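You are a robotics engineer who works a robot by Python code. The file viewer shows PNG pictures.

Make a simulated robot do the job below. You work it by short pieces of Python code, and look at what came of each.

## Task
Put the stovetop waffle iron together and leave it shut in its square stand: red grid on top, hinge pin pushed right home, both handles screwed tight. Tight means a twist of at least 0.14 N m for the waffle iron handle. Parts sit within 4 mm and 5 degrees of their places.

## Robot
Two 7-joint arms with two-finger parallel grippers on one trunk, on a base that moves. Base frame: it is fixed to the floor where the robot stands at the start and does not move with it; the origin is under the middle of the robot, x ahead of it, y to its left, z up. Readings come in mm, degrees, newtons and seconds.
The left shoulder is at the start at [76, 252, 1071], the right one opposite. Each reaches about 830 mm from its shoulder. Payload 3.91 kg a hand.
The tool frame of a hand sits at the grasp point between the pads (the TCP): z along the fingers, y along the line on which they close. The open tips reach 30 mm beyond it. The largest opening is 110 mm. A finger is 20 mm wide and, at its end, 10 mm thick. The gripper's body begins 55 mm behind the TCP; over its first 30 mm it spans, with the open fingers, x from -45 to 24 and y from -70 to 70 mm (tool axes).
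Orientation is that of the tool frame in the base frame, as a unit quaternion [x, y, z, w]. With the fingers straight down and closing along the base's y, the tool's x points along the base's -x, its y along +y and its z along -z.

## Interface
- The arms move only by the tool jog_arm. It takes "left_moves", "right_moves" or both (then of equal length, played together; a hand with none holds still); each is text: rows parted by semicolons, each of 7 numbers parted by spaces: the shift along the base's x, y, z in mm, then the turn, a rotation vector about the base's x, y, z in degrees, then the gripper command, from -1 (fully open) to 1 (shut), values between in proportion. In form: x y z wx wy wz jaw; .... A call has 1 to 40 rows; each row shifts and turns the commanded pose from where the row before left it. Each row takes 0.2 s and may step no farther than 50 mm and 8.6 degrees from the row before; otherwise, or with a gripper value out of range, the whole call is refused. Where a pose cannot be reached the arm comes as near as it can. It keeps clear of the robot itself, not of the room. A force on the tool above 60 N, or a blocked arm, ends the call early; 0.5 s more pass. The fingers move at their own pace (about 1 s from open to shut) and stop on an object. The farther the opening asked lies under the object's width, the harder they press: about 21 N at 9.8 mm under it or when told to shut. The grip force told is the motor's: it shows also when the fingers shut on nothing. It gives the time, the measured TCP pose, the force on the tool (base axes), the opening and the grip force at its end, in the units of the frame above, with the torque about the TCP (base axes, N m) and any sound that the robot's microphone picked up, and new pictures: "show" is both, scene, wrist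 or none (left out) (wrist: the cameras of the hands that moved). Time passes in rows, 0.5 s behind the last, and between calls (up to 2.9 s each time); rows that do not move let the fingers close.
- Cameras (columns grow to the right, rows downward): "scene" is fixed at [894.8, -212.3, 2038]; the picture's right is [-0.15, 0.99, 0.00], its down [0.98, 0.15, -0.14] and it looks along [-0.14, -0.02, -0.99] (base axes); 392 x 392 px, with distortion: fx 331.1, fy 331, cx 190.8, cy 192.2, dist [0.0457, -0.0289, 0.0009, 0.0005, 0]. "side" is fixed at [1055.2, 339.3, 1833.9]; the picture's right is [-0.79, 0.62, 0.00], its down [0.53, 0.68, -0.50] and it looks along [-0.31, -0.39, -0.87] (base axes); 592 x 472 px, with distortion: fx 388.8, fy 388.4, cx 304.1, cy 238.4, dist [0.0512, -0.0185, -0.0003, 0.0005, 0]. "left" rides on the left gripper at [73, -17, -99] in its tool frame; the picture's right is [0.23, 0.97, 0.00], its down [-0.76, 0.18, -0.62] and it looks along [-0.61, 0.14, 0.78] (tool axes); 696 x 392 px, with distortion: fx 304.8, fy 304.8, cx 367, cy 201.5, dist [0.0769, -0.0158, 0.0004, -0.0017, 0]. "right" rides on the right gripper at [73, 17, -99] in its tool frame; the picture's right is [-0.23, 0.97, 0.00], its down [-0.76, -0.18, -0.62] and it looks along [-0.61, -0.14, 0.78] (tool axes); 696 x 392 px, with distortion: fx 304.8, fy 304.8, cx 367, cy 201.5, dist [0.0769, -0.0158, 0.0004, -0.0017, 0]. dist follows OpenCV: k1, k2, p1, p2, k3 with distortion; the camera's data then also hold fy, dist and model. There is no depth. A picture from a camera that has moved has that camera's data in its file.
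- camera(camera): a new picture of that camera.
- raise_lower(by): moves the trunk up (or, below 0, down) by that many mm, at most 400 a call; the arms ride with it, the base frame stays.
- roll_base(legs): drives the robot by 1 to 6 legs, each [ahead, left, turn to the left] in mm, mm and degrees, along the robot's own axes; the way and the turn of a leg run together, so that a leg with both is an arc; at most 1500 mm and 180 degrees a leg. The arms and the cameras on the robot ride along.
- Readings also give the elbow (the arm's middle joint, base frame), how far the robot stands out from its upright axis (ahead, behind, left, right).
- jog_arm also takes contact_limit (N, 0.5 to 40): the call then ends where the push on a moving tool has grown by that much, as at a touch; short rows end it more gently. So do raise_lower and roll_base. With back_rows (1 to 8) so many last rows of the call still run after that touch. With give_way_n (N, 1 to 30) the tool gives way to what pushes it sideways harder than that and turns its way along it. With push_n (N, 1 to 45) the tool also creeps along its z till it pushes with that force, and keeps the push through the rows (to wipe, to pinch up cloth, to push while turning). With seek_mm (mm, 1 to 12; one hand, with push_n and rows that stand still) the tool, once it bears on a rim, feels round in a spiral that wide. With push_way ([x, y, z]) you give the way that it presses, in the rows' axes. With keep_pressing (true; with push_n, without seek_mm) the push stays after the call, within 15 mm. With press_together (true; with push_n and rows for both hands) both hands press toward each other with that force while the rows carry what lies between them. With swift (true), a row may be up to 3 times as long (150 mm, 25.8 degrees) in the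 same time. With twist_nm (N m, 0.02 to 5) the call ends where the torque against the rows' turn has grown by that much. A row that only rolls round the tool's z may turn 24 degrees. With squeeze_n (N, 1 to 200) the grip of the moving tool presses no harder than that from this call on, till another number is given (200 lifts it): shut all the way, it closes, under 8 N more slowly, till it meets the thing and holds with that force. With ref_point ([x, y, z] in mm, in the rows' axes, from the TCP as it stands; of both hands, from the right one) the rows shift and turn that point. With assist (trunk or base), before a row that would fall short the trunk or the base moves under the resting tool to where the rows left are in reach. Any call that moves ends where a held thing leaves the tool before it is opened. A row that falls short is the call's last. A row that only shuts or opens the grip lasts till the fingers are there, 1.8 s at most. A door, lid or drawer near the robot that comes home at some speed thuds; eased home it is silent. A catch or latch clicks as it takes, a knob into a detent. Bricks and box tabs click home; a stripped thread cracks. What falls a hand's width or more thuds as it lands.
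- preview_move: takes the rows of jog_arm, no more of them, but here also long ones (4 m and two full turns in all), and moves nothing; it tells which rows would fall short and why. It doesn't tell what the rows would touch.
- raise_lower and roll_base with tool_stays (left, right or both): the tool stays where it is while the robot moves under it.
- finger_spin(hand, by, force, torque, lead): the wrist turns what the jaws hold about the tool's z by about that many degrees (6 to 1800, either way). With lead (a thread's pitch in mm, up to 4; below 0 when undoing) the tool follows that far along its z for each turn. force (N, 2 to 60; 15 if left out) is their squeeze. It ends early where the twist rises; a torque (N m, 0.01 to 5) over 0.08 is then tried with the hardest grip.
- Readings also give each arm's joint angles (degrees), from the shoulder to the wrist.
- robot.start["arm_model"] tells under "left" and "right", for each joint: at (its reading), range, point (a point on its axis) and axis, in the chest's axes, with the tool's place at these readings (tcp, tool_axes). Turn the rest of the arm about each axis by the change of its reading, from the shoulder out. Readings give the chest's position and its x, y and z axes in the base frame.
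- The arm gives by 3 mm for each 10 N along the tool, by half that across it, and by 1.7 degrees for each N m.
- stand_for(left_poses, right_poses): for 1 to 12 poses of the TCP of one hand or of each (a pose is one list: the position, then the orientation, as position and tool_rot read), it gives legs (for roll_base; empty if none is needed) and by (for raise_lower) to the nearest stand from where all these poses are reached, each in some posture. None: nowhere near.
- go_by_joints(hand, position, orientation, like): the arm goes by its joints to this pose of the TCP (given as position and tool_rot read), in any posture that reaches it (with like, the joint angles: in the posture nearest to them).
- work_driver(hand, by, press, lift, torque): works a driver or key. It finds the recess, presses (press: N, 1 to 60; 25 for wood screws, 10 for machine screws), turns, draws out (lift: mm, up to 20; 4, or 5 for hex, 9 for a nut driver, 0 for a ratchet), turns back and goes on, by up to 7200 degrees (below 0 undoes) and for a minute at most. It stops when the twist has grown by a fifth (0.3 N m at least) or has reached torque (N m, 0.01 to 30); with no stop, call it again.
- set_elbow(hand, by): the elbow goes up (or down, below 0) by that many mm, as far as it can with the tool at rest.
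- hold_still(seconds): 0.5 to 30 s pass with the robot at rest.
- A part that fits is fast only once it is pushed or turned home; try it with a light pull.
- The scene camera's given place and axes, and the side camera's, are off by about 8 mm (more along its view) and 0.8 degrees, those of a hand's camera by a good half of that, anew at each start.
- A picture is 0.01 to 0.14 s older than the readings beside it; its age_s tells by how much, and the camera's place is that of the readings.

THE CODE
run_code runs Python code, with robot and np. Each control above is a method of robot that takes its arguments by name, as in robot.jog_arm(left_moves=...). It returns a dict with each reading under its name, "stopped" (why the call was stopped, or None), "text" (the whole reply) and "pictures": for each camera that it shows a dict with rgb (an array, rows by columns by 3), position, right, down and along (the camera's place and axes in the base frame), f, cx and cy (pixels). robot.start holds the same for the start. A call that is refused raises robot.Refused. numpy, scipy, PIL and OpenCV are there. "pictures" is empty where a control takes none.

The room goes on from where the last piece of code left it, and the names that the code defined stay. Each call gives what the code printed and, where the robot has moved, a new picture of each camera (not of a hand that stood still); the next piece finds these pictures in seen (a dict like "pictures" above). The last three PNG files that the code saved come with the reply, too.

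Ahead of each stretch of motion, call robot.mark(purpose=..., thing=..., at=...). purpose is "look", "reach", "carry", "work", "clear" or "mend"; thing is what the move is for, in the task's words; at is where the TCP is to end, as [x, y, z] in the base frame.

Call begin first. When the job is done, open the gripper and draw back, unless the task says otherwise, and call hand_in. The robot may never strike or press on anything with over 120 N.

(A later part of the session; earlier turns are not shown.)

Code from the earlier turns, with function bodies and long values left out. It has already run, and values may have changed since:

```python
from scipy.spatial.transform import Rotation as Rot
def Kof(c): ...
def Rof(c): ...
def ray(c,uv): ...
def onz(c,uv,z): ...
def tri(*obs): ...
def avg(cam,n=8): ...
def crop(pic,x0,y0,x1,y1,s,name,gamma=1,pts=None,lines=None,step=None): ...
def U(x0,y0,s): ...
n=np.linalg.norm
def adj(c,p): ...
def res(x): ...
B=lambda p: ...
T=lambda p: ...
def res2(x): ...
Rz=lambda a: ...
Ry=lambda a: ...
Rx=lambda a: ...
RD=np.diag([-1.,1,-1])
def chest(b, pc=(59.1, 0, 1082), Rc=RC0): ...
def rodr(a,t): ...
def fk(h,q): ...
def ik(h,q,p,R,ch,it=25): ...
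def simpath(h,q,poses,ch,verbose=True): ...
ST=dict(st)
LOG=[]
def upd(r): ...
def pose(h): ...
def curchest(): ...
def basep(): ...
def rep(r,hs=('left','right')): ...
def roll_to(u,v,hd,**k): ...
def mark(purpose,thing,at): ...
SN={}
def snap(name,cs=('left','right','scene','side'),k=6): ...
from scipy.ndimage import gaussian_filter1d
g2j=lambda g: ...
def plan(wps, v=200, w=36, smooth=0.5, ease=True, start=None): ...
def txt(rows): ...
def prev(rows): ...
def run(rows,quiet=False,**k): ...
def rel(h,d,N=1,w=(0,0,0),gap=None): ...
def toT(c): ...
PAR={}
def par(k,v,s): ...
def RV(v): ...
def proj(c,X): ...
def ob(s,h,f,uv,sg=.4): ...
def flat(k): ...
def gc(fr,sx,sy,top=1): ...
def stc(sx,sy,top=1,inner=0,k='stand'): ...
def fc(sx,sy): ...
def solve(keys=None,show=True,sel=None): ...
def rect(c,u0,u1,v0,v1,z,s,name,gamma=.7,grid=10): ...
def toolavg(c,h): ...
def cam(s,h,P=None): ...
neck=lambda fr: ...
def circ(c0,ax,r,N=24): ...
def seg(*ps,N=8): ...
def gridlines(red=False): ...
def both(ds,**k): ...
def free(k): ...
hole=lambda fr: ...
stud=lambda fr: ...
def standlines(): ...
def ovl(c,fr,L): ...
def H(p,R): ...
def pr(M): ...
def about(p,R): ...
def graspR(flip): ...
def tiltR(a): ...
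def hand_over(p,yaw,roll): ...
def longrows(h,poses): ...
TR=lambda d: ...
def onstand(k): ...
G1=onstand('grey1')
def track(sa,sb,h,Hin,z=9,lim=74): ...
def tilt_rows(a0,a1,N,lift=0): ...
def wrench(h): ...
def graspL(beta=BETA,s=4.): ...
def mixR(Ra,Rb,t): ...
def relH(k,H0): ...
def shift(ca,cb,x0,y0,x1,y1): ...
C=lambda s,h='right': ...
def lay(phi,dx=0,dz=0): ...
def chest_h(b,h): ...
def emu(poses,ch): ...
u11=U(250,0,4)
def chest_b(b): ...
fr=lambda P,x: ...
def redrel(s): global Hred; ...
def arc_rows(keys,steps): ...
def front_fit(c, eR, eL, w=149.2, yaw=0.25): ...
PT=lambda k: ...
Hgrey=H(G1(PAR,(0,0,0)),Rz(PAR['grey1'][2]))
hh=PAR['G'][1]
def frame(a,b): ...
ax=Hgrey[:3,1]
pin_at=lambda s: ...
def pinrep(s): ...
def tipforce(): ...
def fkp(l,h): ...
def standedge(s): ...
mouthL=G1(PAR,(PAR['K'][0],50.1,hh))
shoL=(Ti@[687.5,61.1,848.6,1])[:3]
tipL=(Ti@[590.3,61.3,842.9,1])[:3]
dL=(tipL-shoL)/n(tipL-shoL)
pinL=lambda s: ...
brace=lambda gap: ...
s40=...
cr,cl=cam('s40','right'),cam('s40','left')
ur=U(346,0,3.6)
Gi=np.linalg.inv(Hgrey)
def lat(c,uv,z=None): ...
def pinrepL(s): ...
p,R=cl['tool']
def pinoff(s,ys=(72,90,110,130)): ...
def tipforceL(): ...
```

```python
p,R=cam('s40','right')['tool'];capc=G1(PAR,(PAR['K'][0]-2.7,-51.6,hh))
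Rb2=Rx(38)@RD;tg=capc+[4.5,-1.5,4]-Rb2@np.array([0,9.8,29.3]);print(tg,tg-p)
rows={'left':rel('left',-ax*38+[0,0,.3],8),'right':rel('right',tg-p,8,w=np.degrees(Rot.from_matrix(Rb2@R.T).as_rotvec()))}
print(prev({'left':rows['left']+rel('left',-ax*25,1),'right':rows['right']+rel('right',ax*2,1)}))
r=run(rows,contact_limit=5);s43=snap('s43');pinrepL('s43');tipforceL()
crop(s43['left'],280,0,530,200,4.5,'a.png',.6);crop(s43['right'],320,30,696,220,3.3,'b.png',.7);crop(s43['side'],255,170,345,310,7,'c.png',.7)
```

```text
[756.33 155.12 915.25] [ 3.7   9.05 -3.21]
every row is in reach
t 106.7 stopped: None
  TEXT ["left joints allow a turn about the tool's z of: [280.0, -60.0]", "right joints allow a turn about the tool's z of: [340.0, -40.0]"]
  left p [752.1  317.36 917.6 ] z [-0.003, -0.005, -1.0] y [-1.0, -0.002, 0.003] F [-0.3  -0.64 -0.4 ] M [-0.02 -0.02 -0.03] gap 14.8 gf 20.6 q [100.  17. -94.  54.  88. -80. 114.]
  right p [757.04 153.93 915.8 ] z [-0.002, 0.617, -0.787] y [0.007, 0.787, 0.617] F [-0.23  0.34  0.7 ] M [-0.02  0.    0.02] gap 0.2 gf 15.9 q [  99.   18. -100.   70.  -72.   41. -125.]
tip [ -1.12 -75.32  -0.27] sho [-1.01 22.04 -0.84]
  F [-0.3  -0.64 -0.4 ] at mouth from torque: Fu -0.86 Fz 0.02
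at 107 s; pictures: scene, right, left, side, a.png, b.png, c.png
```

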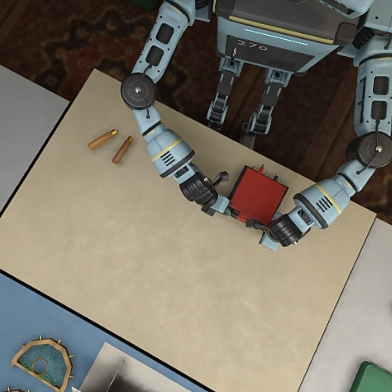

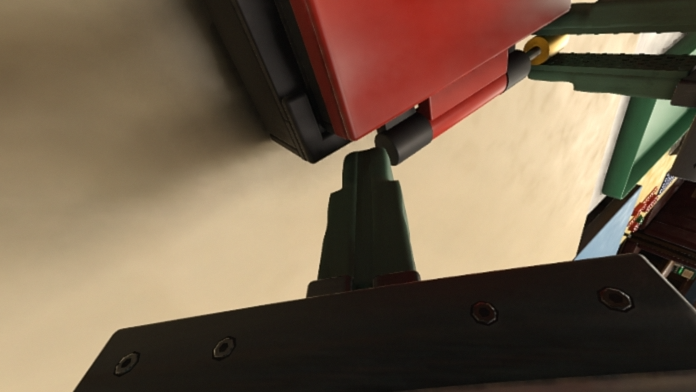

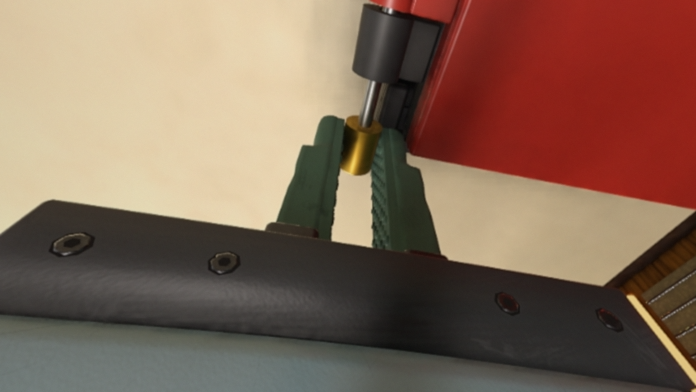

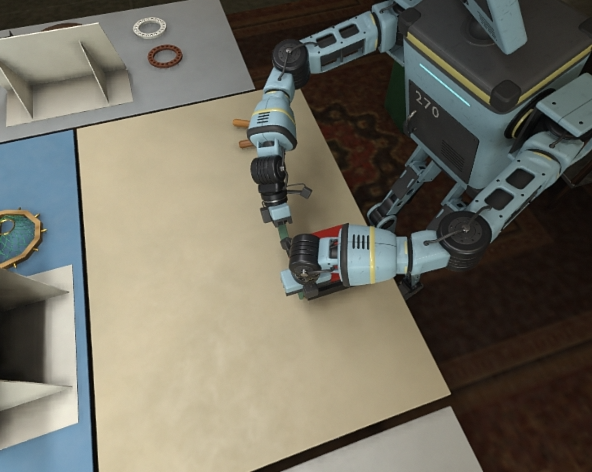

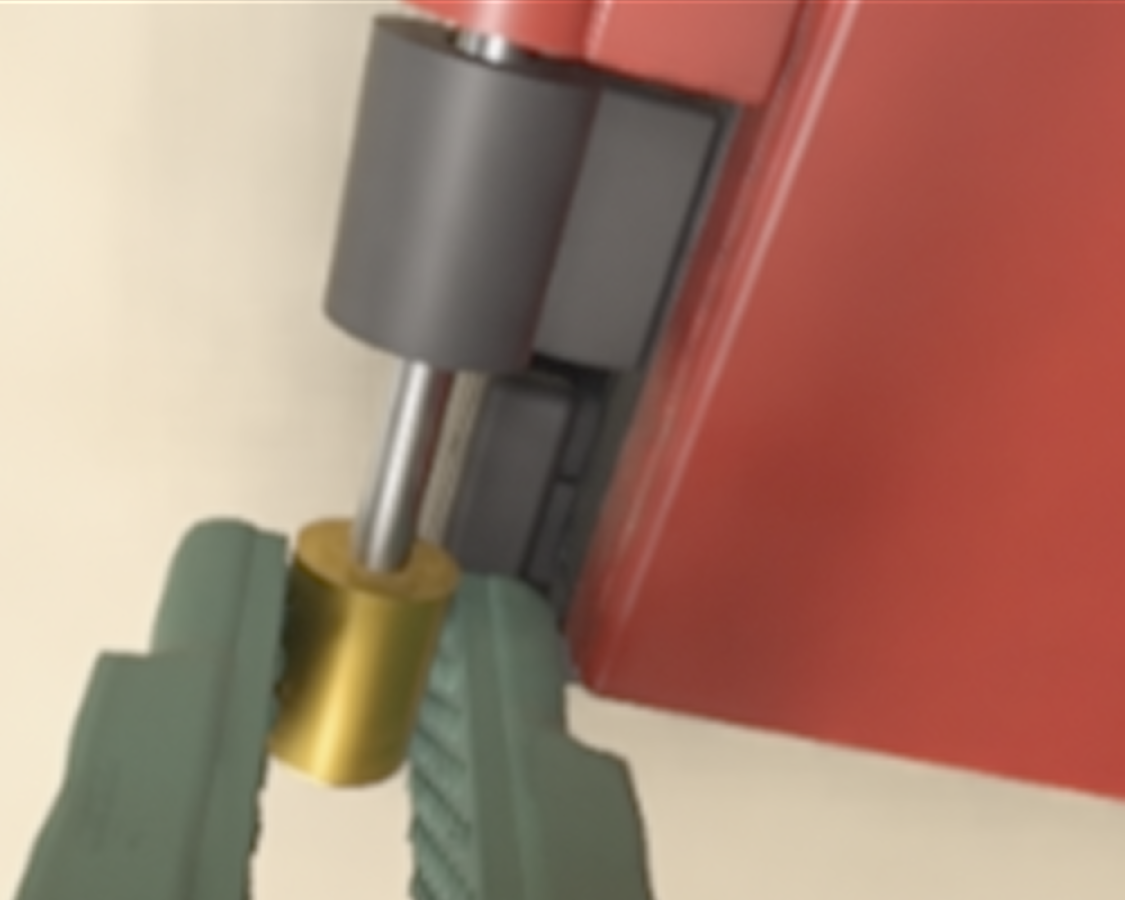

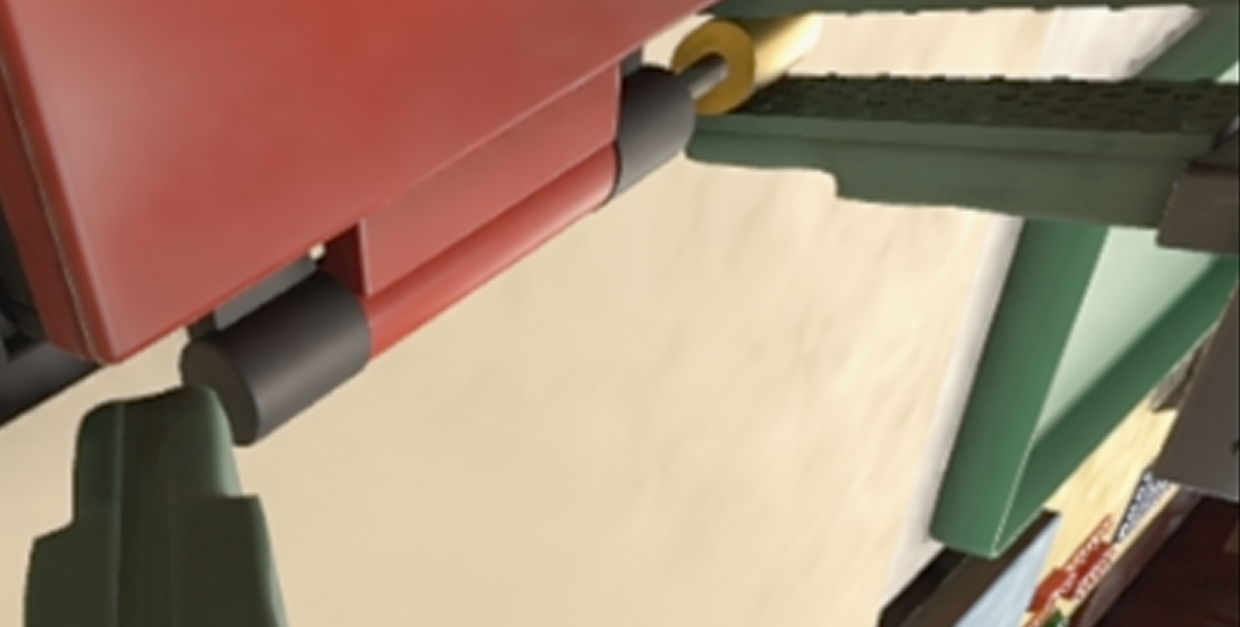

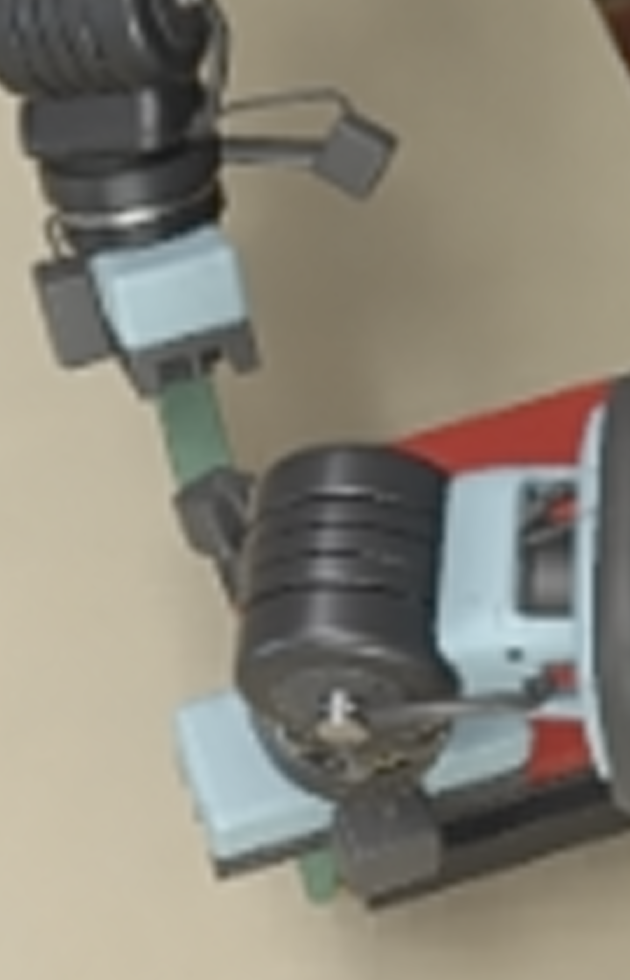

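```python
rows={'left':rel('left',-ax*3+[.4,0,.2],1)+rel('left',-ax*20,7),'right':rel('right',ax*1.5,1)+rel('right',(0,0,0),7)}
r=run(rows,contact_limit=8);s44=snap('s44',('left','right'));pinrepL('s44')
crop(s44['left'],280,0,530,200,4.5,'a.png',.6)
```

```text
t 108.8 stopped: None
  TEXT ["left joints allow a turn about the tool's z of: [280.0, -50.0]", "right joints allow a turn about the tool's z of: [340.0, -40.0]"]
  left p [752.57 297.47 918.2 ] z [-0.002, 0.004, -1.0] y [-1.0, -0.002, 0.002] F [ 0.73  3.02 -0.1 ] M [0.06 0.   0.03] gap 14.8 gf 20.8 q [101.  15. -96.  54.  89. -80. 116.]
  right p [757.55 155.18 914.9 ] z [-0.002, 0.617, -0.787] y [0.009, 0.787, 0.617] F [ 0.36 -0.72 -0.1 ] M [-0.03 -0.01 -0.04] gap 0.2 gf 16.1 q [  98.   18. -100.   69.  -72.   41. -126.]
tip [ -0.65 -95.55  -0.23] sho [-0.59  1.82 -0.32]
at 109 s; pictures: scene, left, side, a.png
```

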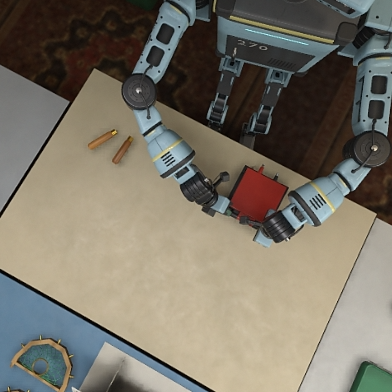

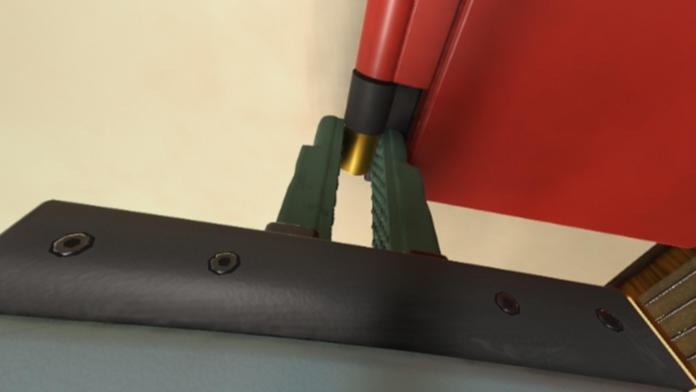

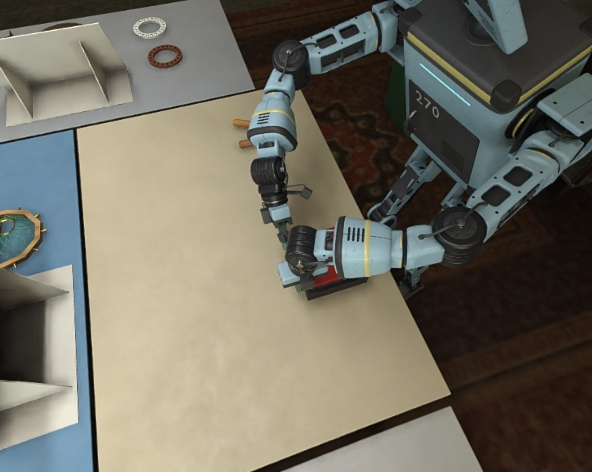

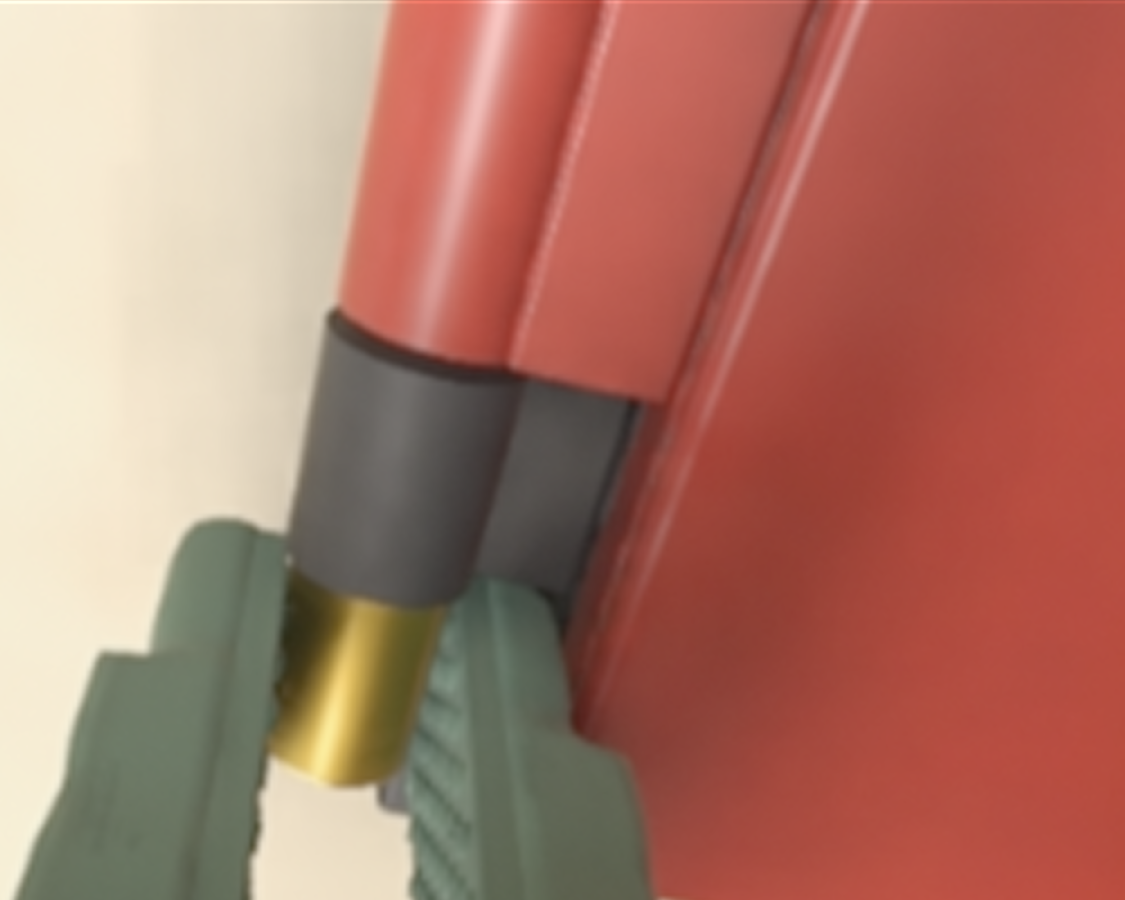

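```python
for i in range(3):
    rows={'left':rel('left',-ax*2,1)+rel('left',(0,0,0),2),'right':rel('right',ax*2,1)+rel('right',(0,0,0),2)}
    r=run(rows);s45=snap('s45',('left','right'));print(T(ST['left_mean force']),T(ST['right_mean force']),shift(s44['left'],s45['left'],350,55,440,100),shift(s44['left'],s45['left'],345,160,370,182))
    if T(ST['left_mean force'])[1]>11: break
crop(s45['left'],280,0,530,200,4.5,'a.png',.6)
```

```text
t 109.5 stopped: None
  TEXT ["left joints allow a turn about the tool's z of: [280.0, -50.0]", "right joints allow a turn about the tool's z of: [340.0, -40.0]"]
  left p [752.67 297.19 918.3 ] z [-0.002, 0.004, -1.0] y [-1.0, -0.007, 0.002] F [-1.57  6.23 -0.5 ] M [ 0.12 -0.02  0.  ] gap 14.8 gf 21.1 q [101.  15. -96.  54.  89. -80. 116.]
  right p [757.92 155.63 915.4 ] z [-0.004, 0.617, -0.787] y [0.008, 0.787, 0.617] F [-2.42 -4.25  1.6 ] M [-0.08  0.01  0.09] gap 0.2 gf 15.4 q [  98.   18. -100.   69.  -72.   42. -126.]
[-0.65  5.37  0.31] [-1.02 -3.38  0.08] [0.12 0.28] [ 0.   -0.01]
t 110.2 stopped: None
  TEXT ["left joints allow a turn about the tool's z of: [280.0, -50.0]", "right joints allow a turn about the tool's z of: [340.0, -40.0]"]
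  left p [752.57 297.16 918.4 ] z [-0.002, 0.004, -1.0] y [-1.0, -0.007, 0.002] F [0.43 8.96 0.3 ] M [0.11 0.01 0.01] gap 14.8 gf 21.2 q [101.  15. -96.  54.  88. -80. 116.]
  right p [758.17 157.62 915.2 ] z [-0.004, 0.613, -0.79] y [0.007, 0.79, 0.613] F [-2.38 -6.15  1.6 ] M [-0.07  0.05  0.07] gap 0.2 gf 15.5 q [  98.   18. -100.   69.  -72.   42. -126.]
[-0.18  8.86  0.18] [-2.36 -7.63  1.82] [0.07 0.35] [-0.04  0.04]
t 110.9 stopped: None
  TEXT ["left joints allow a turn about the tool's z of: [280.0, -50.0]", "right joints allow a turn about the tool's z of: [340.0, -40.0]"]
  left p [752.55 296.94 918.4 ] z [-0.002, 0.011, -1.0] y [-1.0, -0.008, 0.002] F [ 0.48 11.52 -2.2 ] M [0.18 0.01 0.01] gap 14.8 gf 20.6 q [101.  15. -96.  54.  88. -80. 117.]
  right p [758.17 157.94 915.3 ] z [-0.004, 0.608, -0.794] y [0.009, 0.794, 0.608] F [ -2.56 -10.14   2.  ] M [-0.16  0.05  0.11] gap 0.2 gf 15.4 q [  98.   17. -100.   69.  -72.   42. -126.]
[ 0.54 11.91 -1.43] [ -2.56 -10.35   2.15] [0.11 0.65] [-0.07  0.07]
at 111 s; pictures: scene, side, a.png
```

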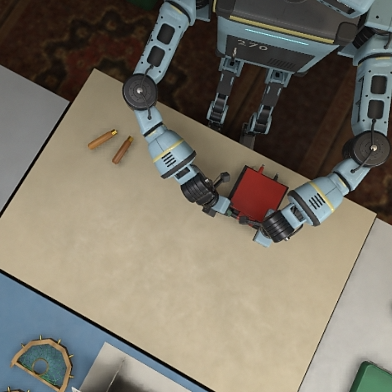

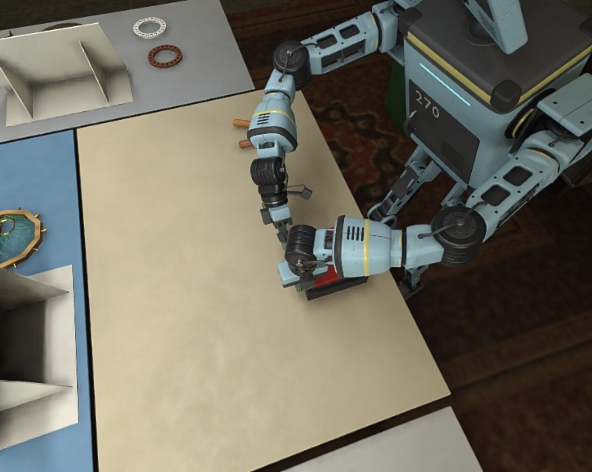

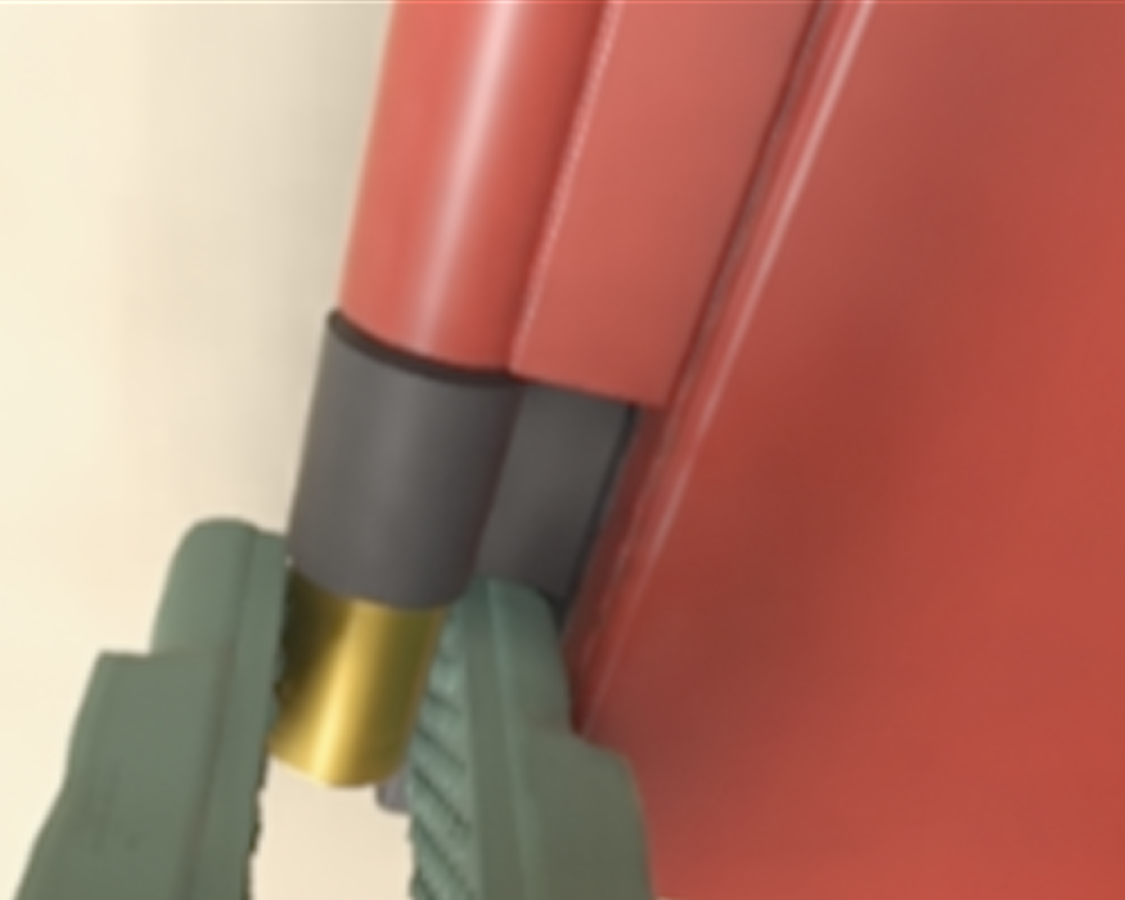

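```python
rows={'left':rel('left',ax*10.5,3)+rel('left',(0,0,0),2),'right':rel('right',-ax*10.5,3)+rel('right',(0,0,0),2)}
r=run(rows);s46=snap('s46',('left','right'));print(T(ST['left_mean force']),T(ST['right_mean force']))
crop(s46['left'],280,0,530,200,4.5,'a.png',.6)
try: print(shift(s44['left'],s46['left'],350,55,440,100))
except Exception as e: print('big shift')
```

```text
t 112.4 stopped: None
  TEXT ["left joints allow a turn about the tool's z of: [280.0, -50.0]", "right joints allow a turn about the tool's z of: [340.0, -40.0]"]
  left p [752.71 300.07 916.7 ] z [-0.004, -0.002, -1.0] y [-1.0, -0.005, 0.004] F [ 0.73 -0.27 -0.5 ] M [0.   0.   0.02] gap 14.8 gf 21.1 q [101.  16. -95.  54.  88. -80. 116.]
  right p [757.71 151.73 915.  ] z [-0.002, 0.617, -0.787] y [0.009, 0.787, 0.617] F [-0.54  0.34 -0.8 ] M [-0.06  0.01 -0.01] gap 0.2 gf 15.8 q [  98.   19. -100.   70.  -72.   41. -126.]
[ 0.4  -0.06 -0.78] [0.1  0.14 0.2 ]
[  2.36 -10.57]
at 112 s; pictures: scene, right, left, side, a.png
```

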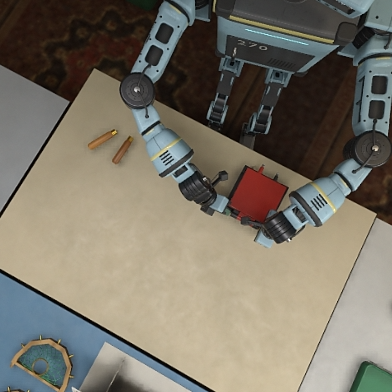

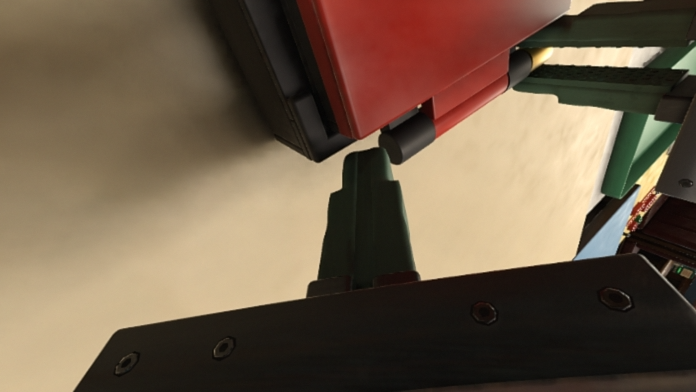

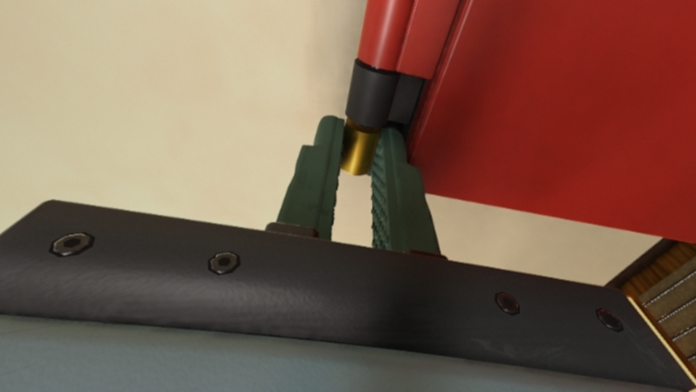

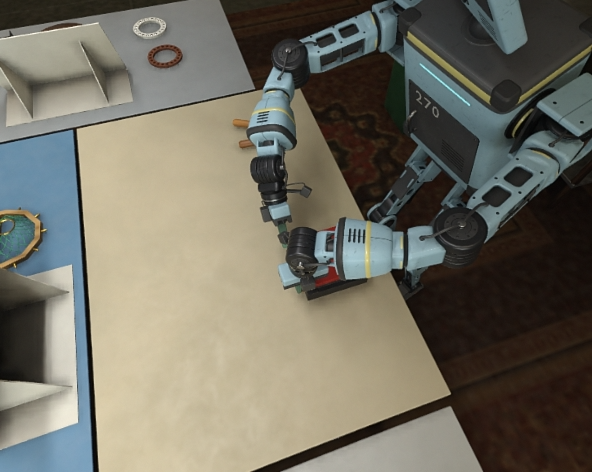

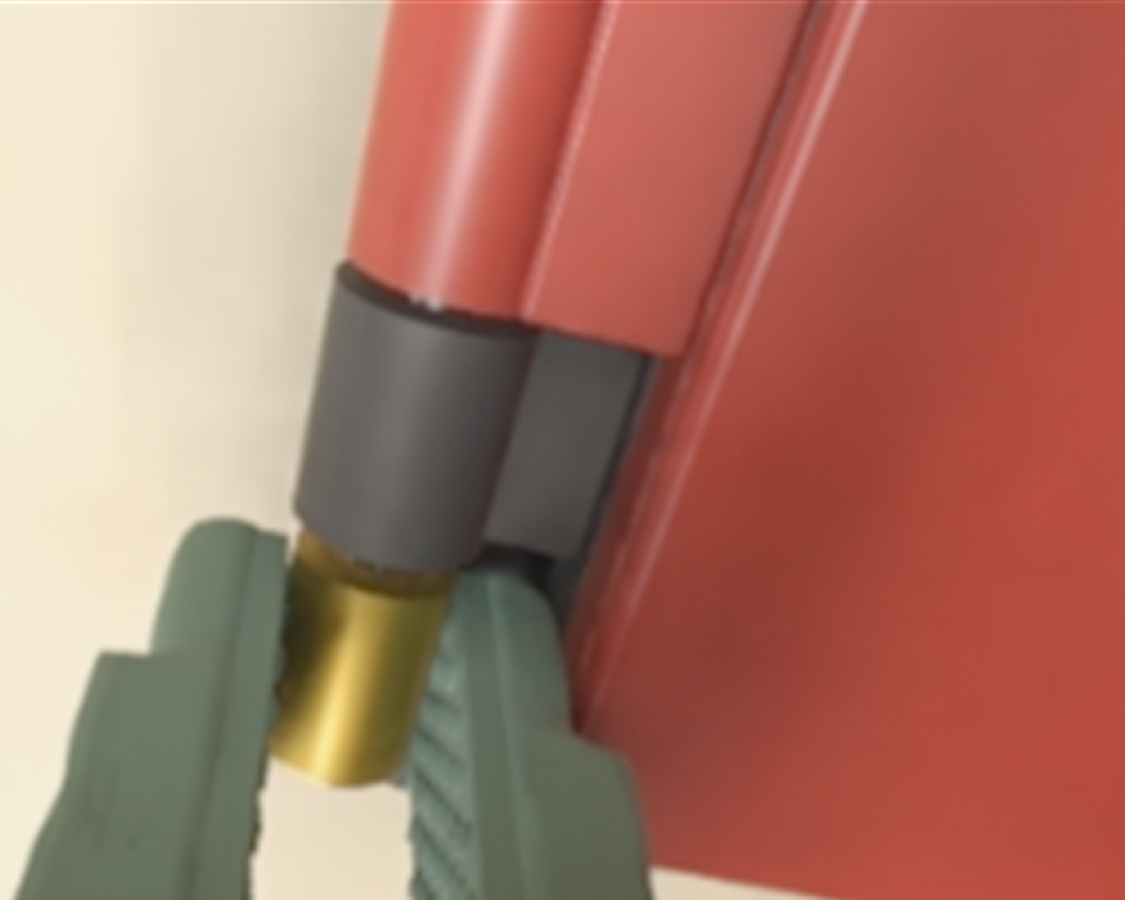

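```python
tot=0
for d,N in[(11.5,3),(4,2),(4,2)]:
    rows={'left':rel('left',-ax*d,N)+rel('left',(0,0,0),2),'right':rel('right',ax*(d+.2),N)+rel('right',(0,0,0),2)};tot+=d
    r=run(rows,quiet=True);s47=snap('s47',('left','right'));sl=shift(s44['left'],s47['left'],345,160,370,182)
    print(r['stopped'],[l for l in r['text'].split('\n') if 'sound' in l or 'click' in l],T(ST['left_mean force']),T(ST['right_mean force']),shift(s44['left'],s47['left'],350,55,440,100),sl,shift(s45['right'],s47['right'],395,90,450,150))
    if r['stopped'] or n(sl)>2: break
crop(s47['left'],280,0,530,200,4.5,'a.png',.6);rep(r)
```

```text
None [] [ 0.26 12.37  0.78] [ -1.49 -11.54   2.63] [-0.07  0.64] [-0.15  0.14] [-0.66 -0.05]
None [] [ 0.46 17.81 -1.54] [ -3.57 -18.55   3.  ] [-1.03  5.4 ] [-0.98  2.29] [-1.92  0.84]
t 114.3 stopped: None
  TEXT ["left joints allow a turn about the tool's z of: [290.0, -50.0]", "right joints allow a turn about the tool's z of: [340.0, -40.0]"]
  left p [753.56 293.16 918.4 ] z [-0.002, 0.018, -1.0] y [-1.0, -0.014, 0.002] F [-0.86 18.9   0.  ] M [0.41 0.02 0.  ] gap 14.8 gf 21.5 q [101.  15. -96.  54.  88. -80. 117.]
  right p [758.05 158.86 915.8 ] z [-0.003, 0.605, -0.796] y [0.011, 0.796, 0.605] F [ -1.51 -19.42   3.7 ] M [-0.3   0.11  0.16] gap 0.2 gf 15.8 q [  98.   17. -100.   68.  -72.   42. -126.]
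at 114 s; pictures: scene, right, left, side, a.png
```

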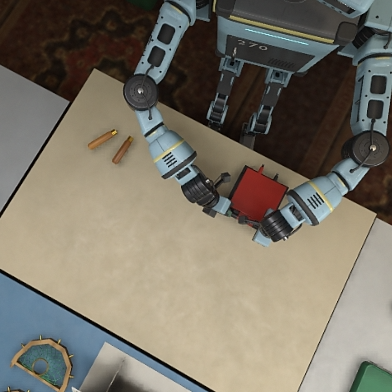

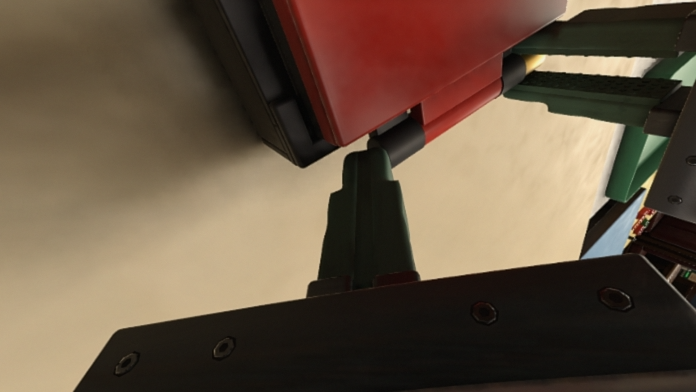

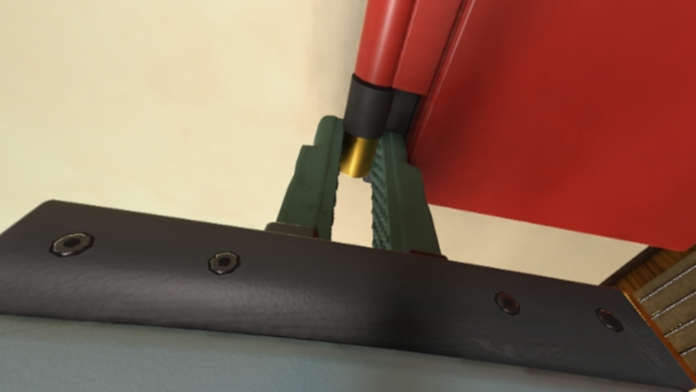

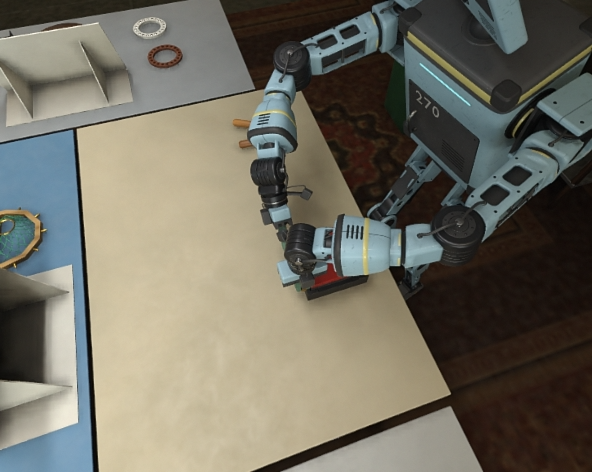

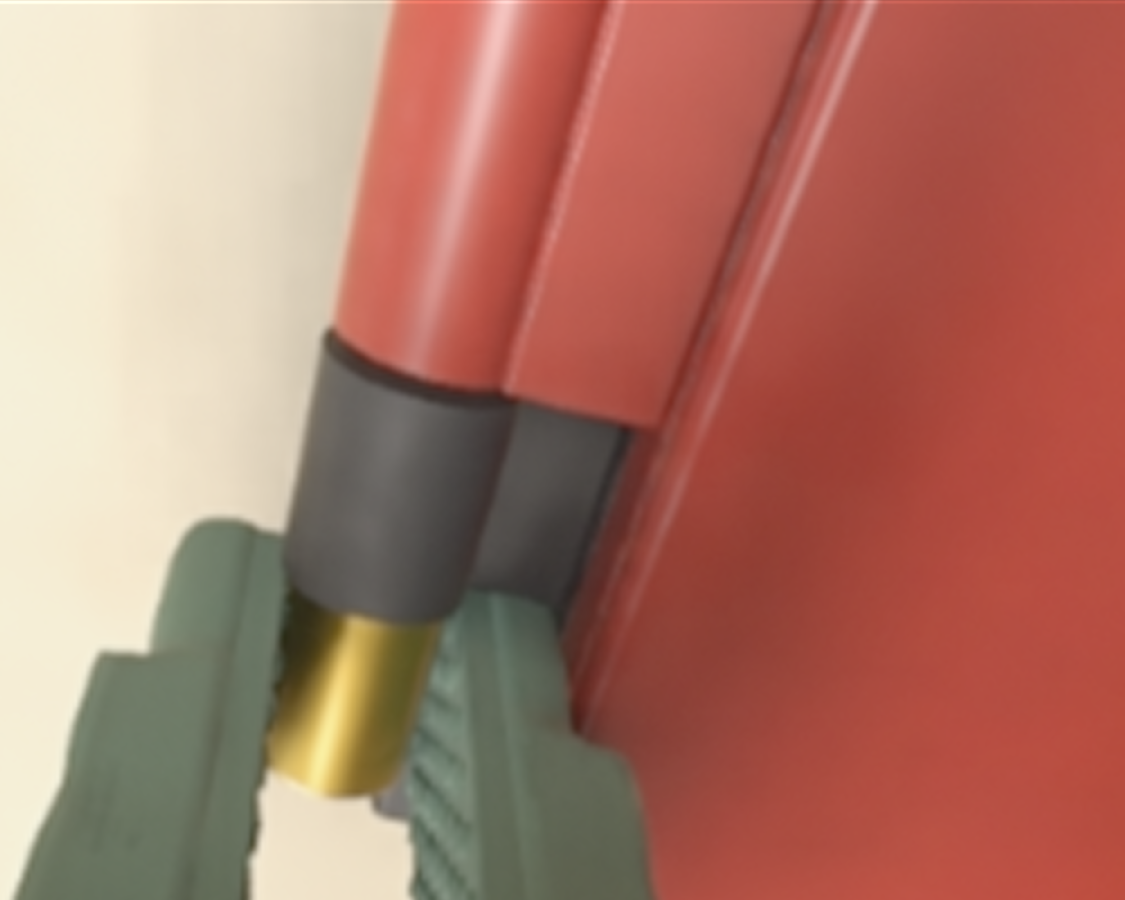

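```python
rows={'left':rel('left',ax*12.5,3)+rel('left',(0,0,0),2),'right':rel('right',-ax*12.5,3)+rel('right',(0,0,0),2)}
r=run(rows);s48=snap('s48',('left','right'));print(T(ST['left_mean force']),T(ST['right_mean force']))
crop(s48['left'],320,55,440,190,8,'a.png',.6);crop(s47['left'],320,55,440,190,8,'b.png',.6)
print(shift(s47['left'],s48['left'],350,55,440,100),shift(s47['left'],s48['left'],345,160,370,185))
```

```text
t 115.5 stopped: None
  TEXT ["left joints allow a turn about the tool's z of: [280.0, -50.0]", "right joints allow a turn about the tool's z of: [340.0, -40.0]"]
  left p [753.69 296.7  919.3 ] z [-0.002, 0.001, -1.0] y [-1.0, -0.009, 0.002] F [ 0.68 -1.03 -1.4 ] M [ 0.14 -0.03  0.05] gap 14.8 gf 21.2 q [101.  16. -95.  54.  88. -80. 116.]
  right p [758.37 153.77 915.8 ] z [-0.002, 0.618, -0.786] y [0.009, 0.786, 0.618] F [ 0.67 -0.08  0.  ] M [-0.    0.04 -0.02] gap 0.2 gf 15.4 q [  98.   18.  -99.   70.  -73.   42. -126.]
[ 0.93 -0.82 -2.18] [ 0.12 -0.32  0.19]
[-0.09 -4.84] [ 0.5  -0.68]
at 116 s; pictures: scene, right, side, a.png, b.png
```

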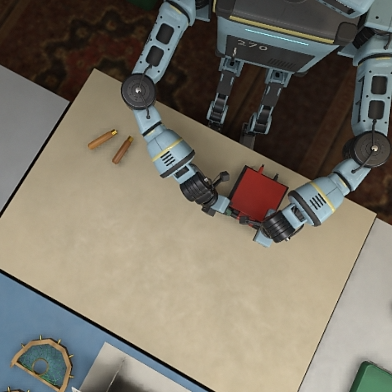

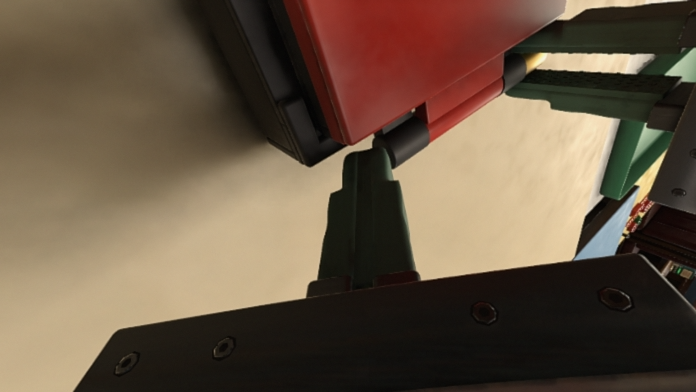

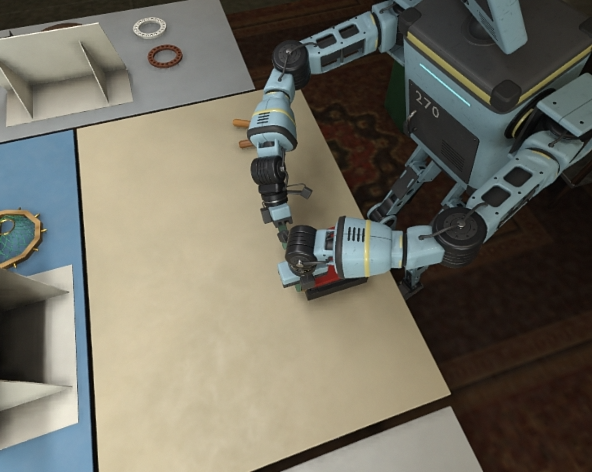

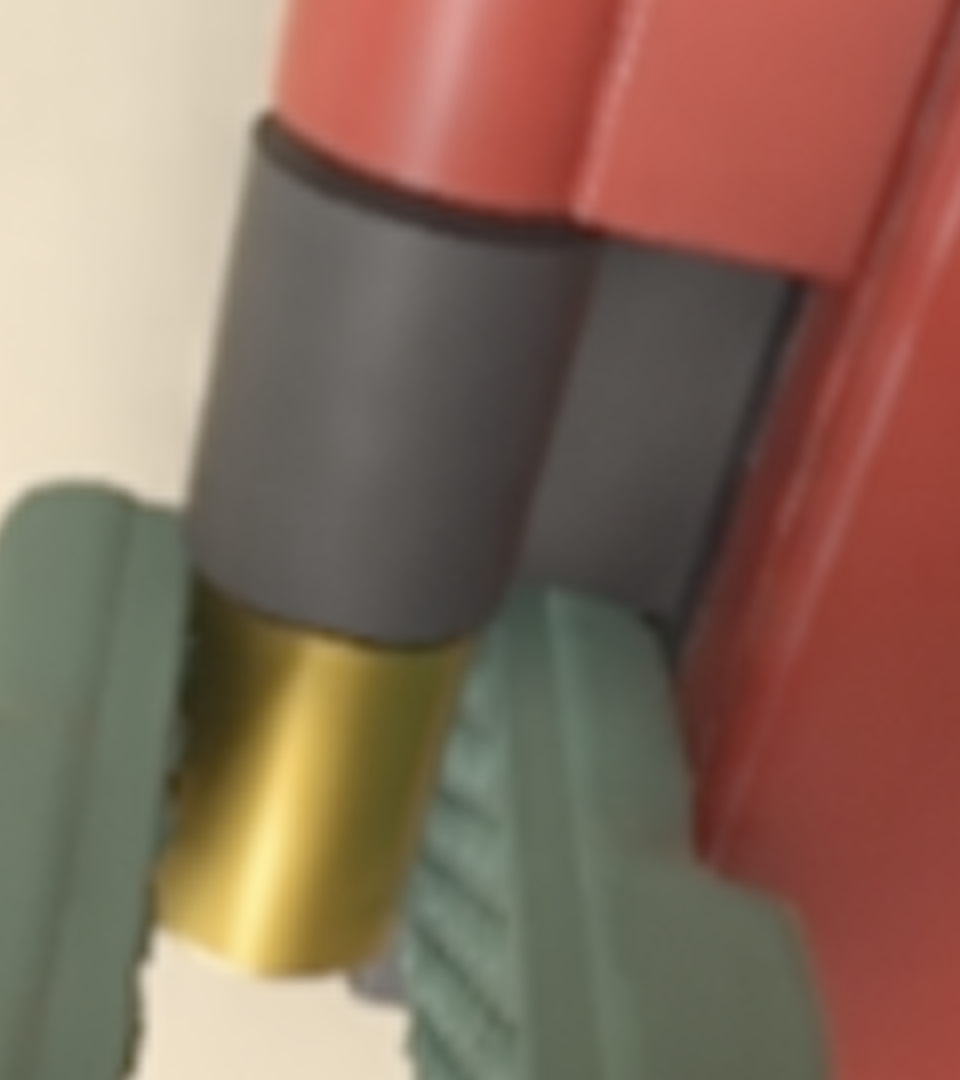

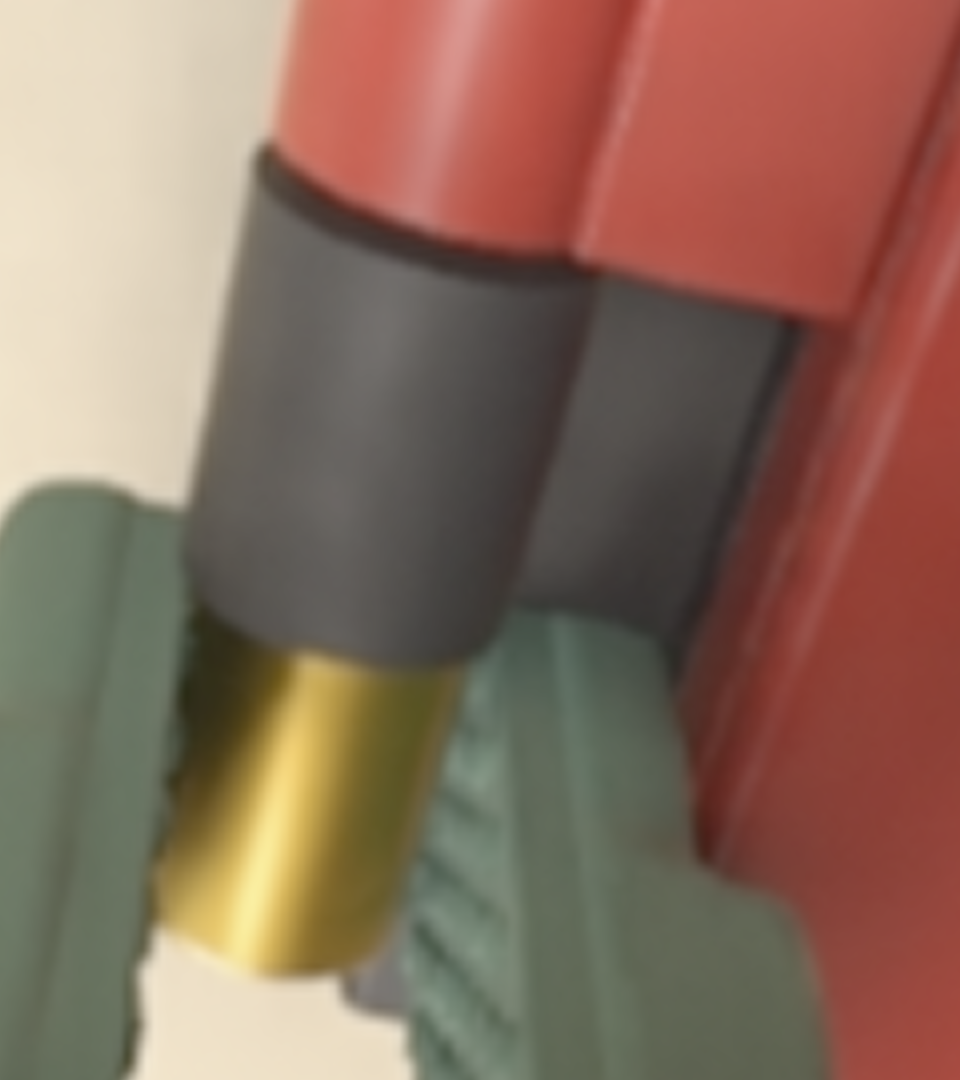

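```python
mark('work','hinge pin',mouthL+ax*31+[0,0,24])
rows={'left':rel('left',(0.4,0,0),1,gap=18.3)+rel('left',(0,0,0),1,gap=18.3)+rel('left',ax*25+[-.4,0,0.5],3,gap=18.3)}
r=run(rows);s49=snap('s49',('left','right'));c=cam('s49','left')
crop(c,280,0,530,200,4.5,'a.png',.6,lines=[proj(c,circ(mouthL+ax*22,ax,7.5))])
```

```text
t 117.0 stopped: None
  TEXT ["left joints allow a turn about the tool's z of: [280.0, -60.0]"]
  left p [752.85 324.52 920.  ] z [-0.002, 0.001, -1.0] y [-1.0, -0.009, 0.002] F [-0.62 -0.64 -1.4 ] M [0.02 0.01 0.01] gap 18.1 gf 0.0 q [100.  18. -94.  54.  88. -80. 113.]
at 117 s; pictures: scene, left, side, a.png
```

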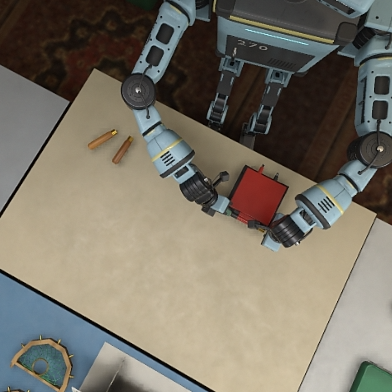

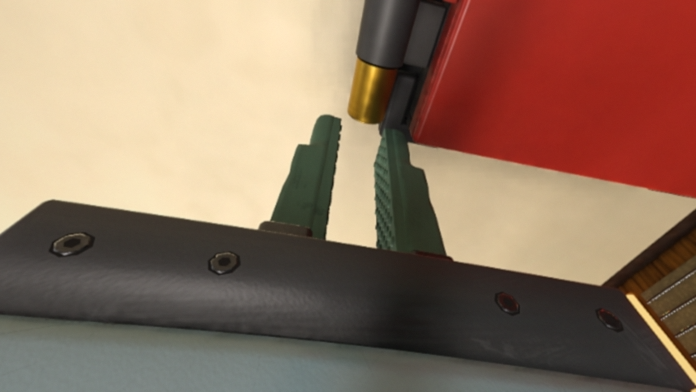

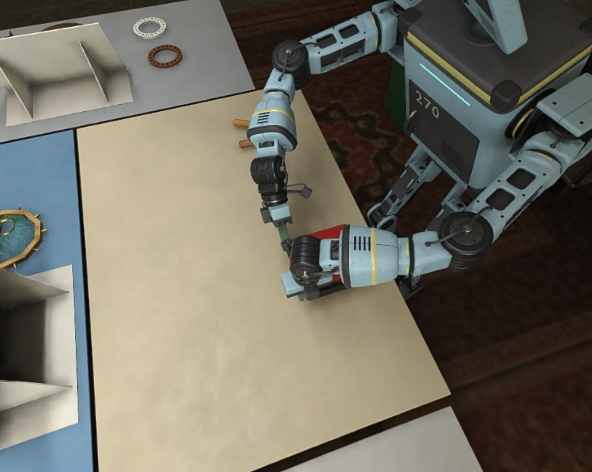

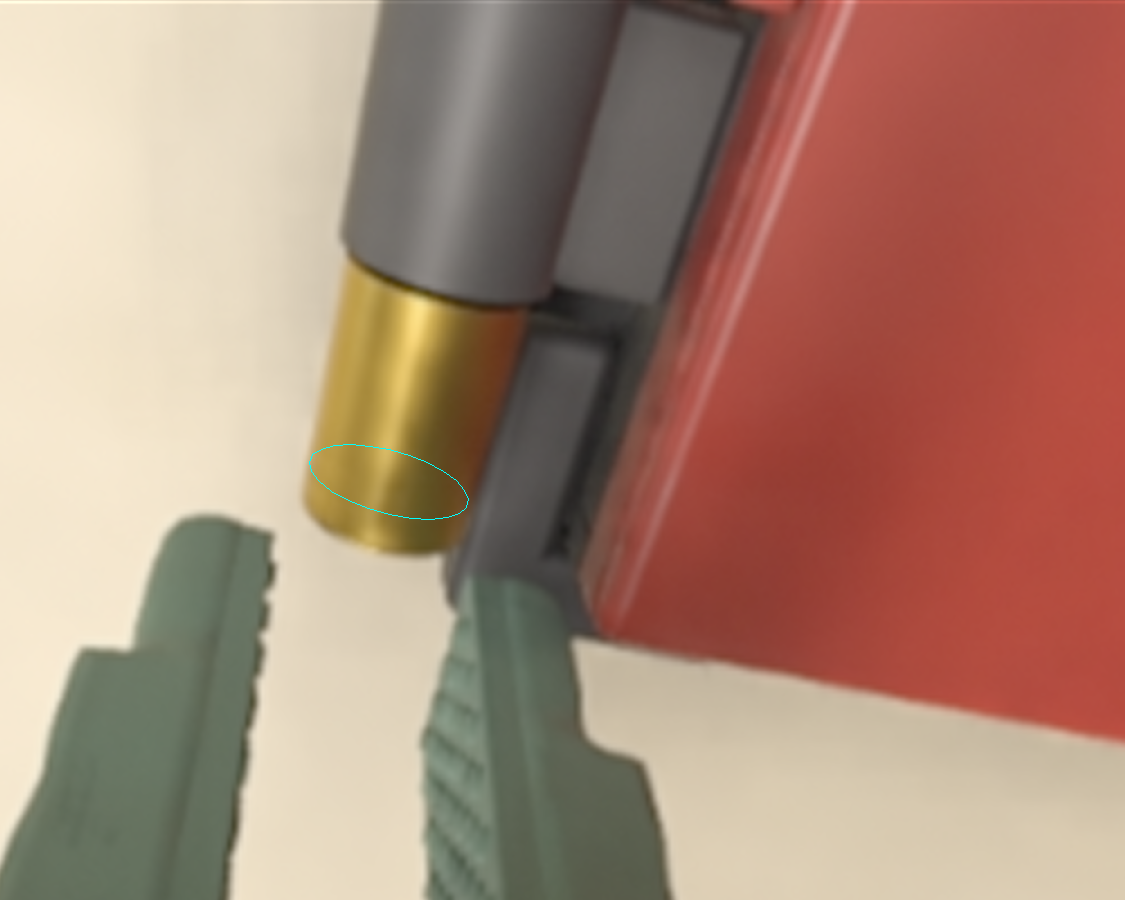

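```python
first=True
for dl,dr,N in[(12,6.5,3),(6,6,2),(7,7,2)]:
    if not first:
        e=(T(ST['left_mean force'])[1]+T(ST['right_mean force'])[1])*.28;dl-=e;dr+=e
    rows={'left':rel('left',-ax*dl+[0,0,-1.5*first],N,gap=0)+rel('left',(0,0,0),2,gap=0),'right':rel('right',ax*dr,N)+rel('right',(0,0,0),2)}
    if first: rows={'left':rel('left',(0,0,0),1,gap=0)+rows['left'],'right':rel('right',(0,0,0),1)+rows['right']}
    r=run(rows,quiet=True);first=False;s50=snap('s50_%d'%round(dl),('left','right'))
    print(r['stopped'],[l for l in r['text'].split('\n') if not l.startswith(('clock','left','right','trunk','robot x','stands','chest'))],T(ST['left_mean force']),T(ST['right_mean force']),pose('left')[0])
    crop(s50['left'],320,20,440,150,7,'p%d.png'%len(LOG),.6)
    if r['stopped']: break
```

```text
None [] [-0.82 12.38  2.77] [-2.02 -9.82  3.87] [751.8  316.72 918.2 ]
None [] [-0.73 20.69  2.81] [ -3.94 -20.7    5.15] [751.84 316.31 918.3 ]
None [] [ 0.66 32.07  1.7 ] [ -7.64 -34.39   7.67] [750.55 316.07 919.4 ]
at 121 s; pictures: scene, right, left, side, p62.png, p63.png, p64.png
```

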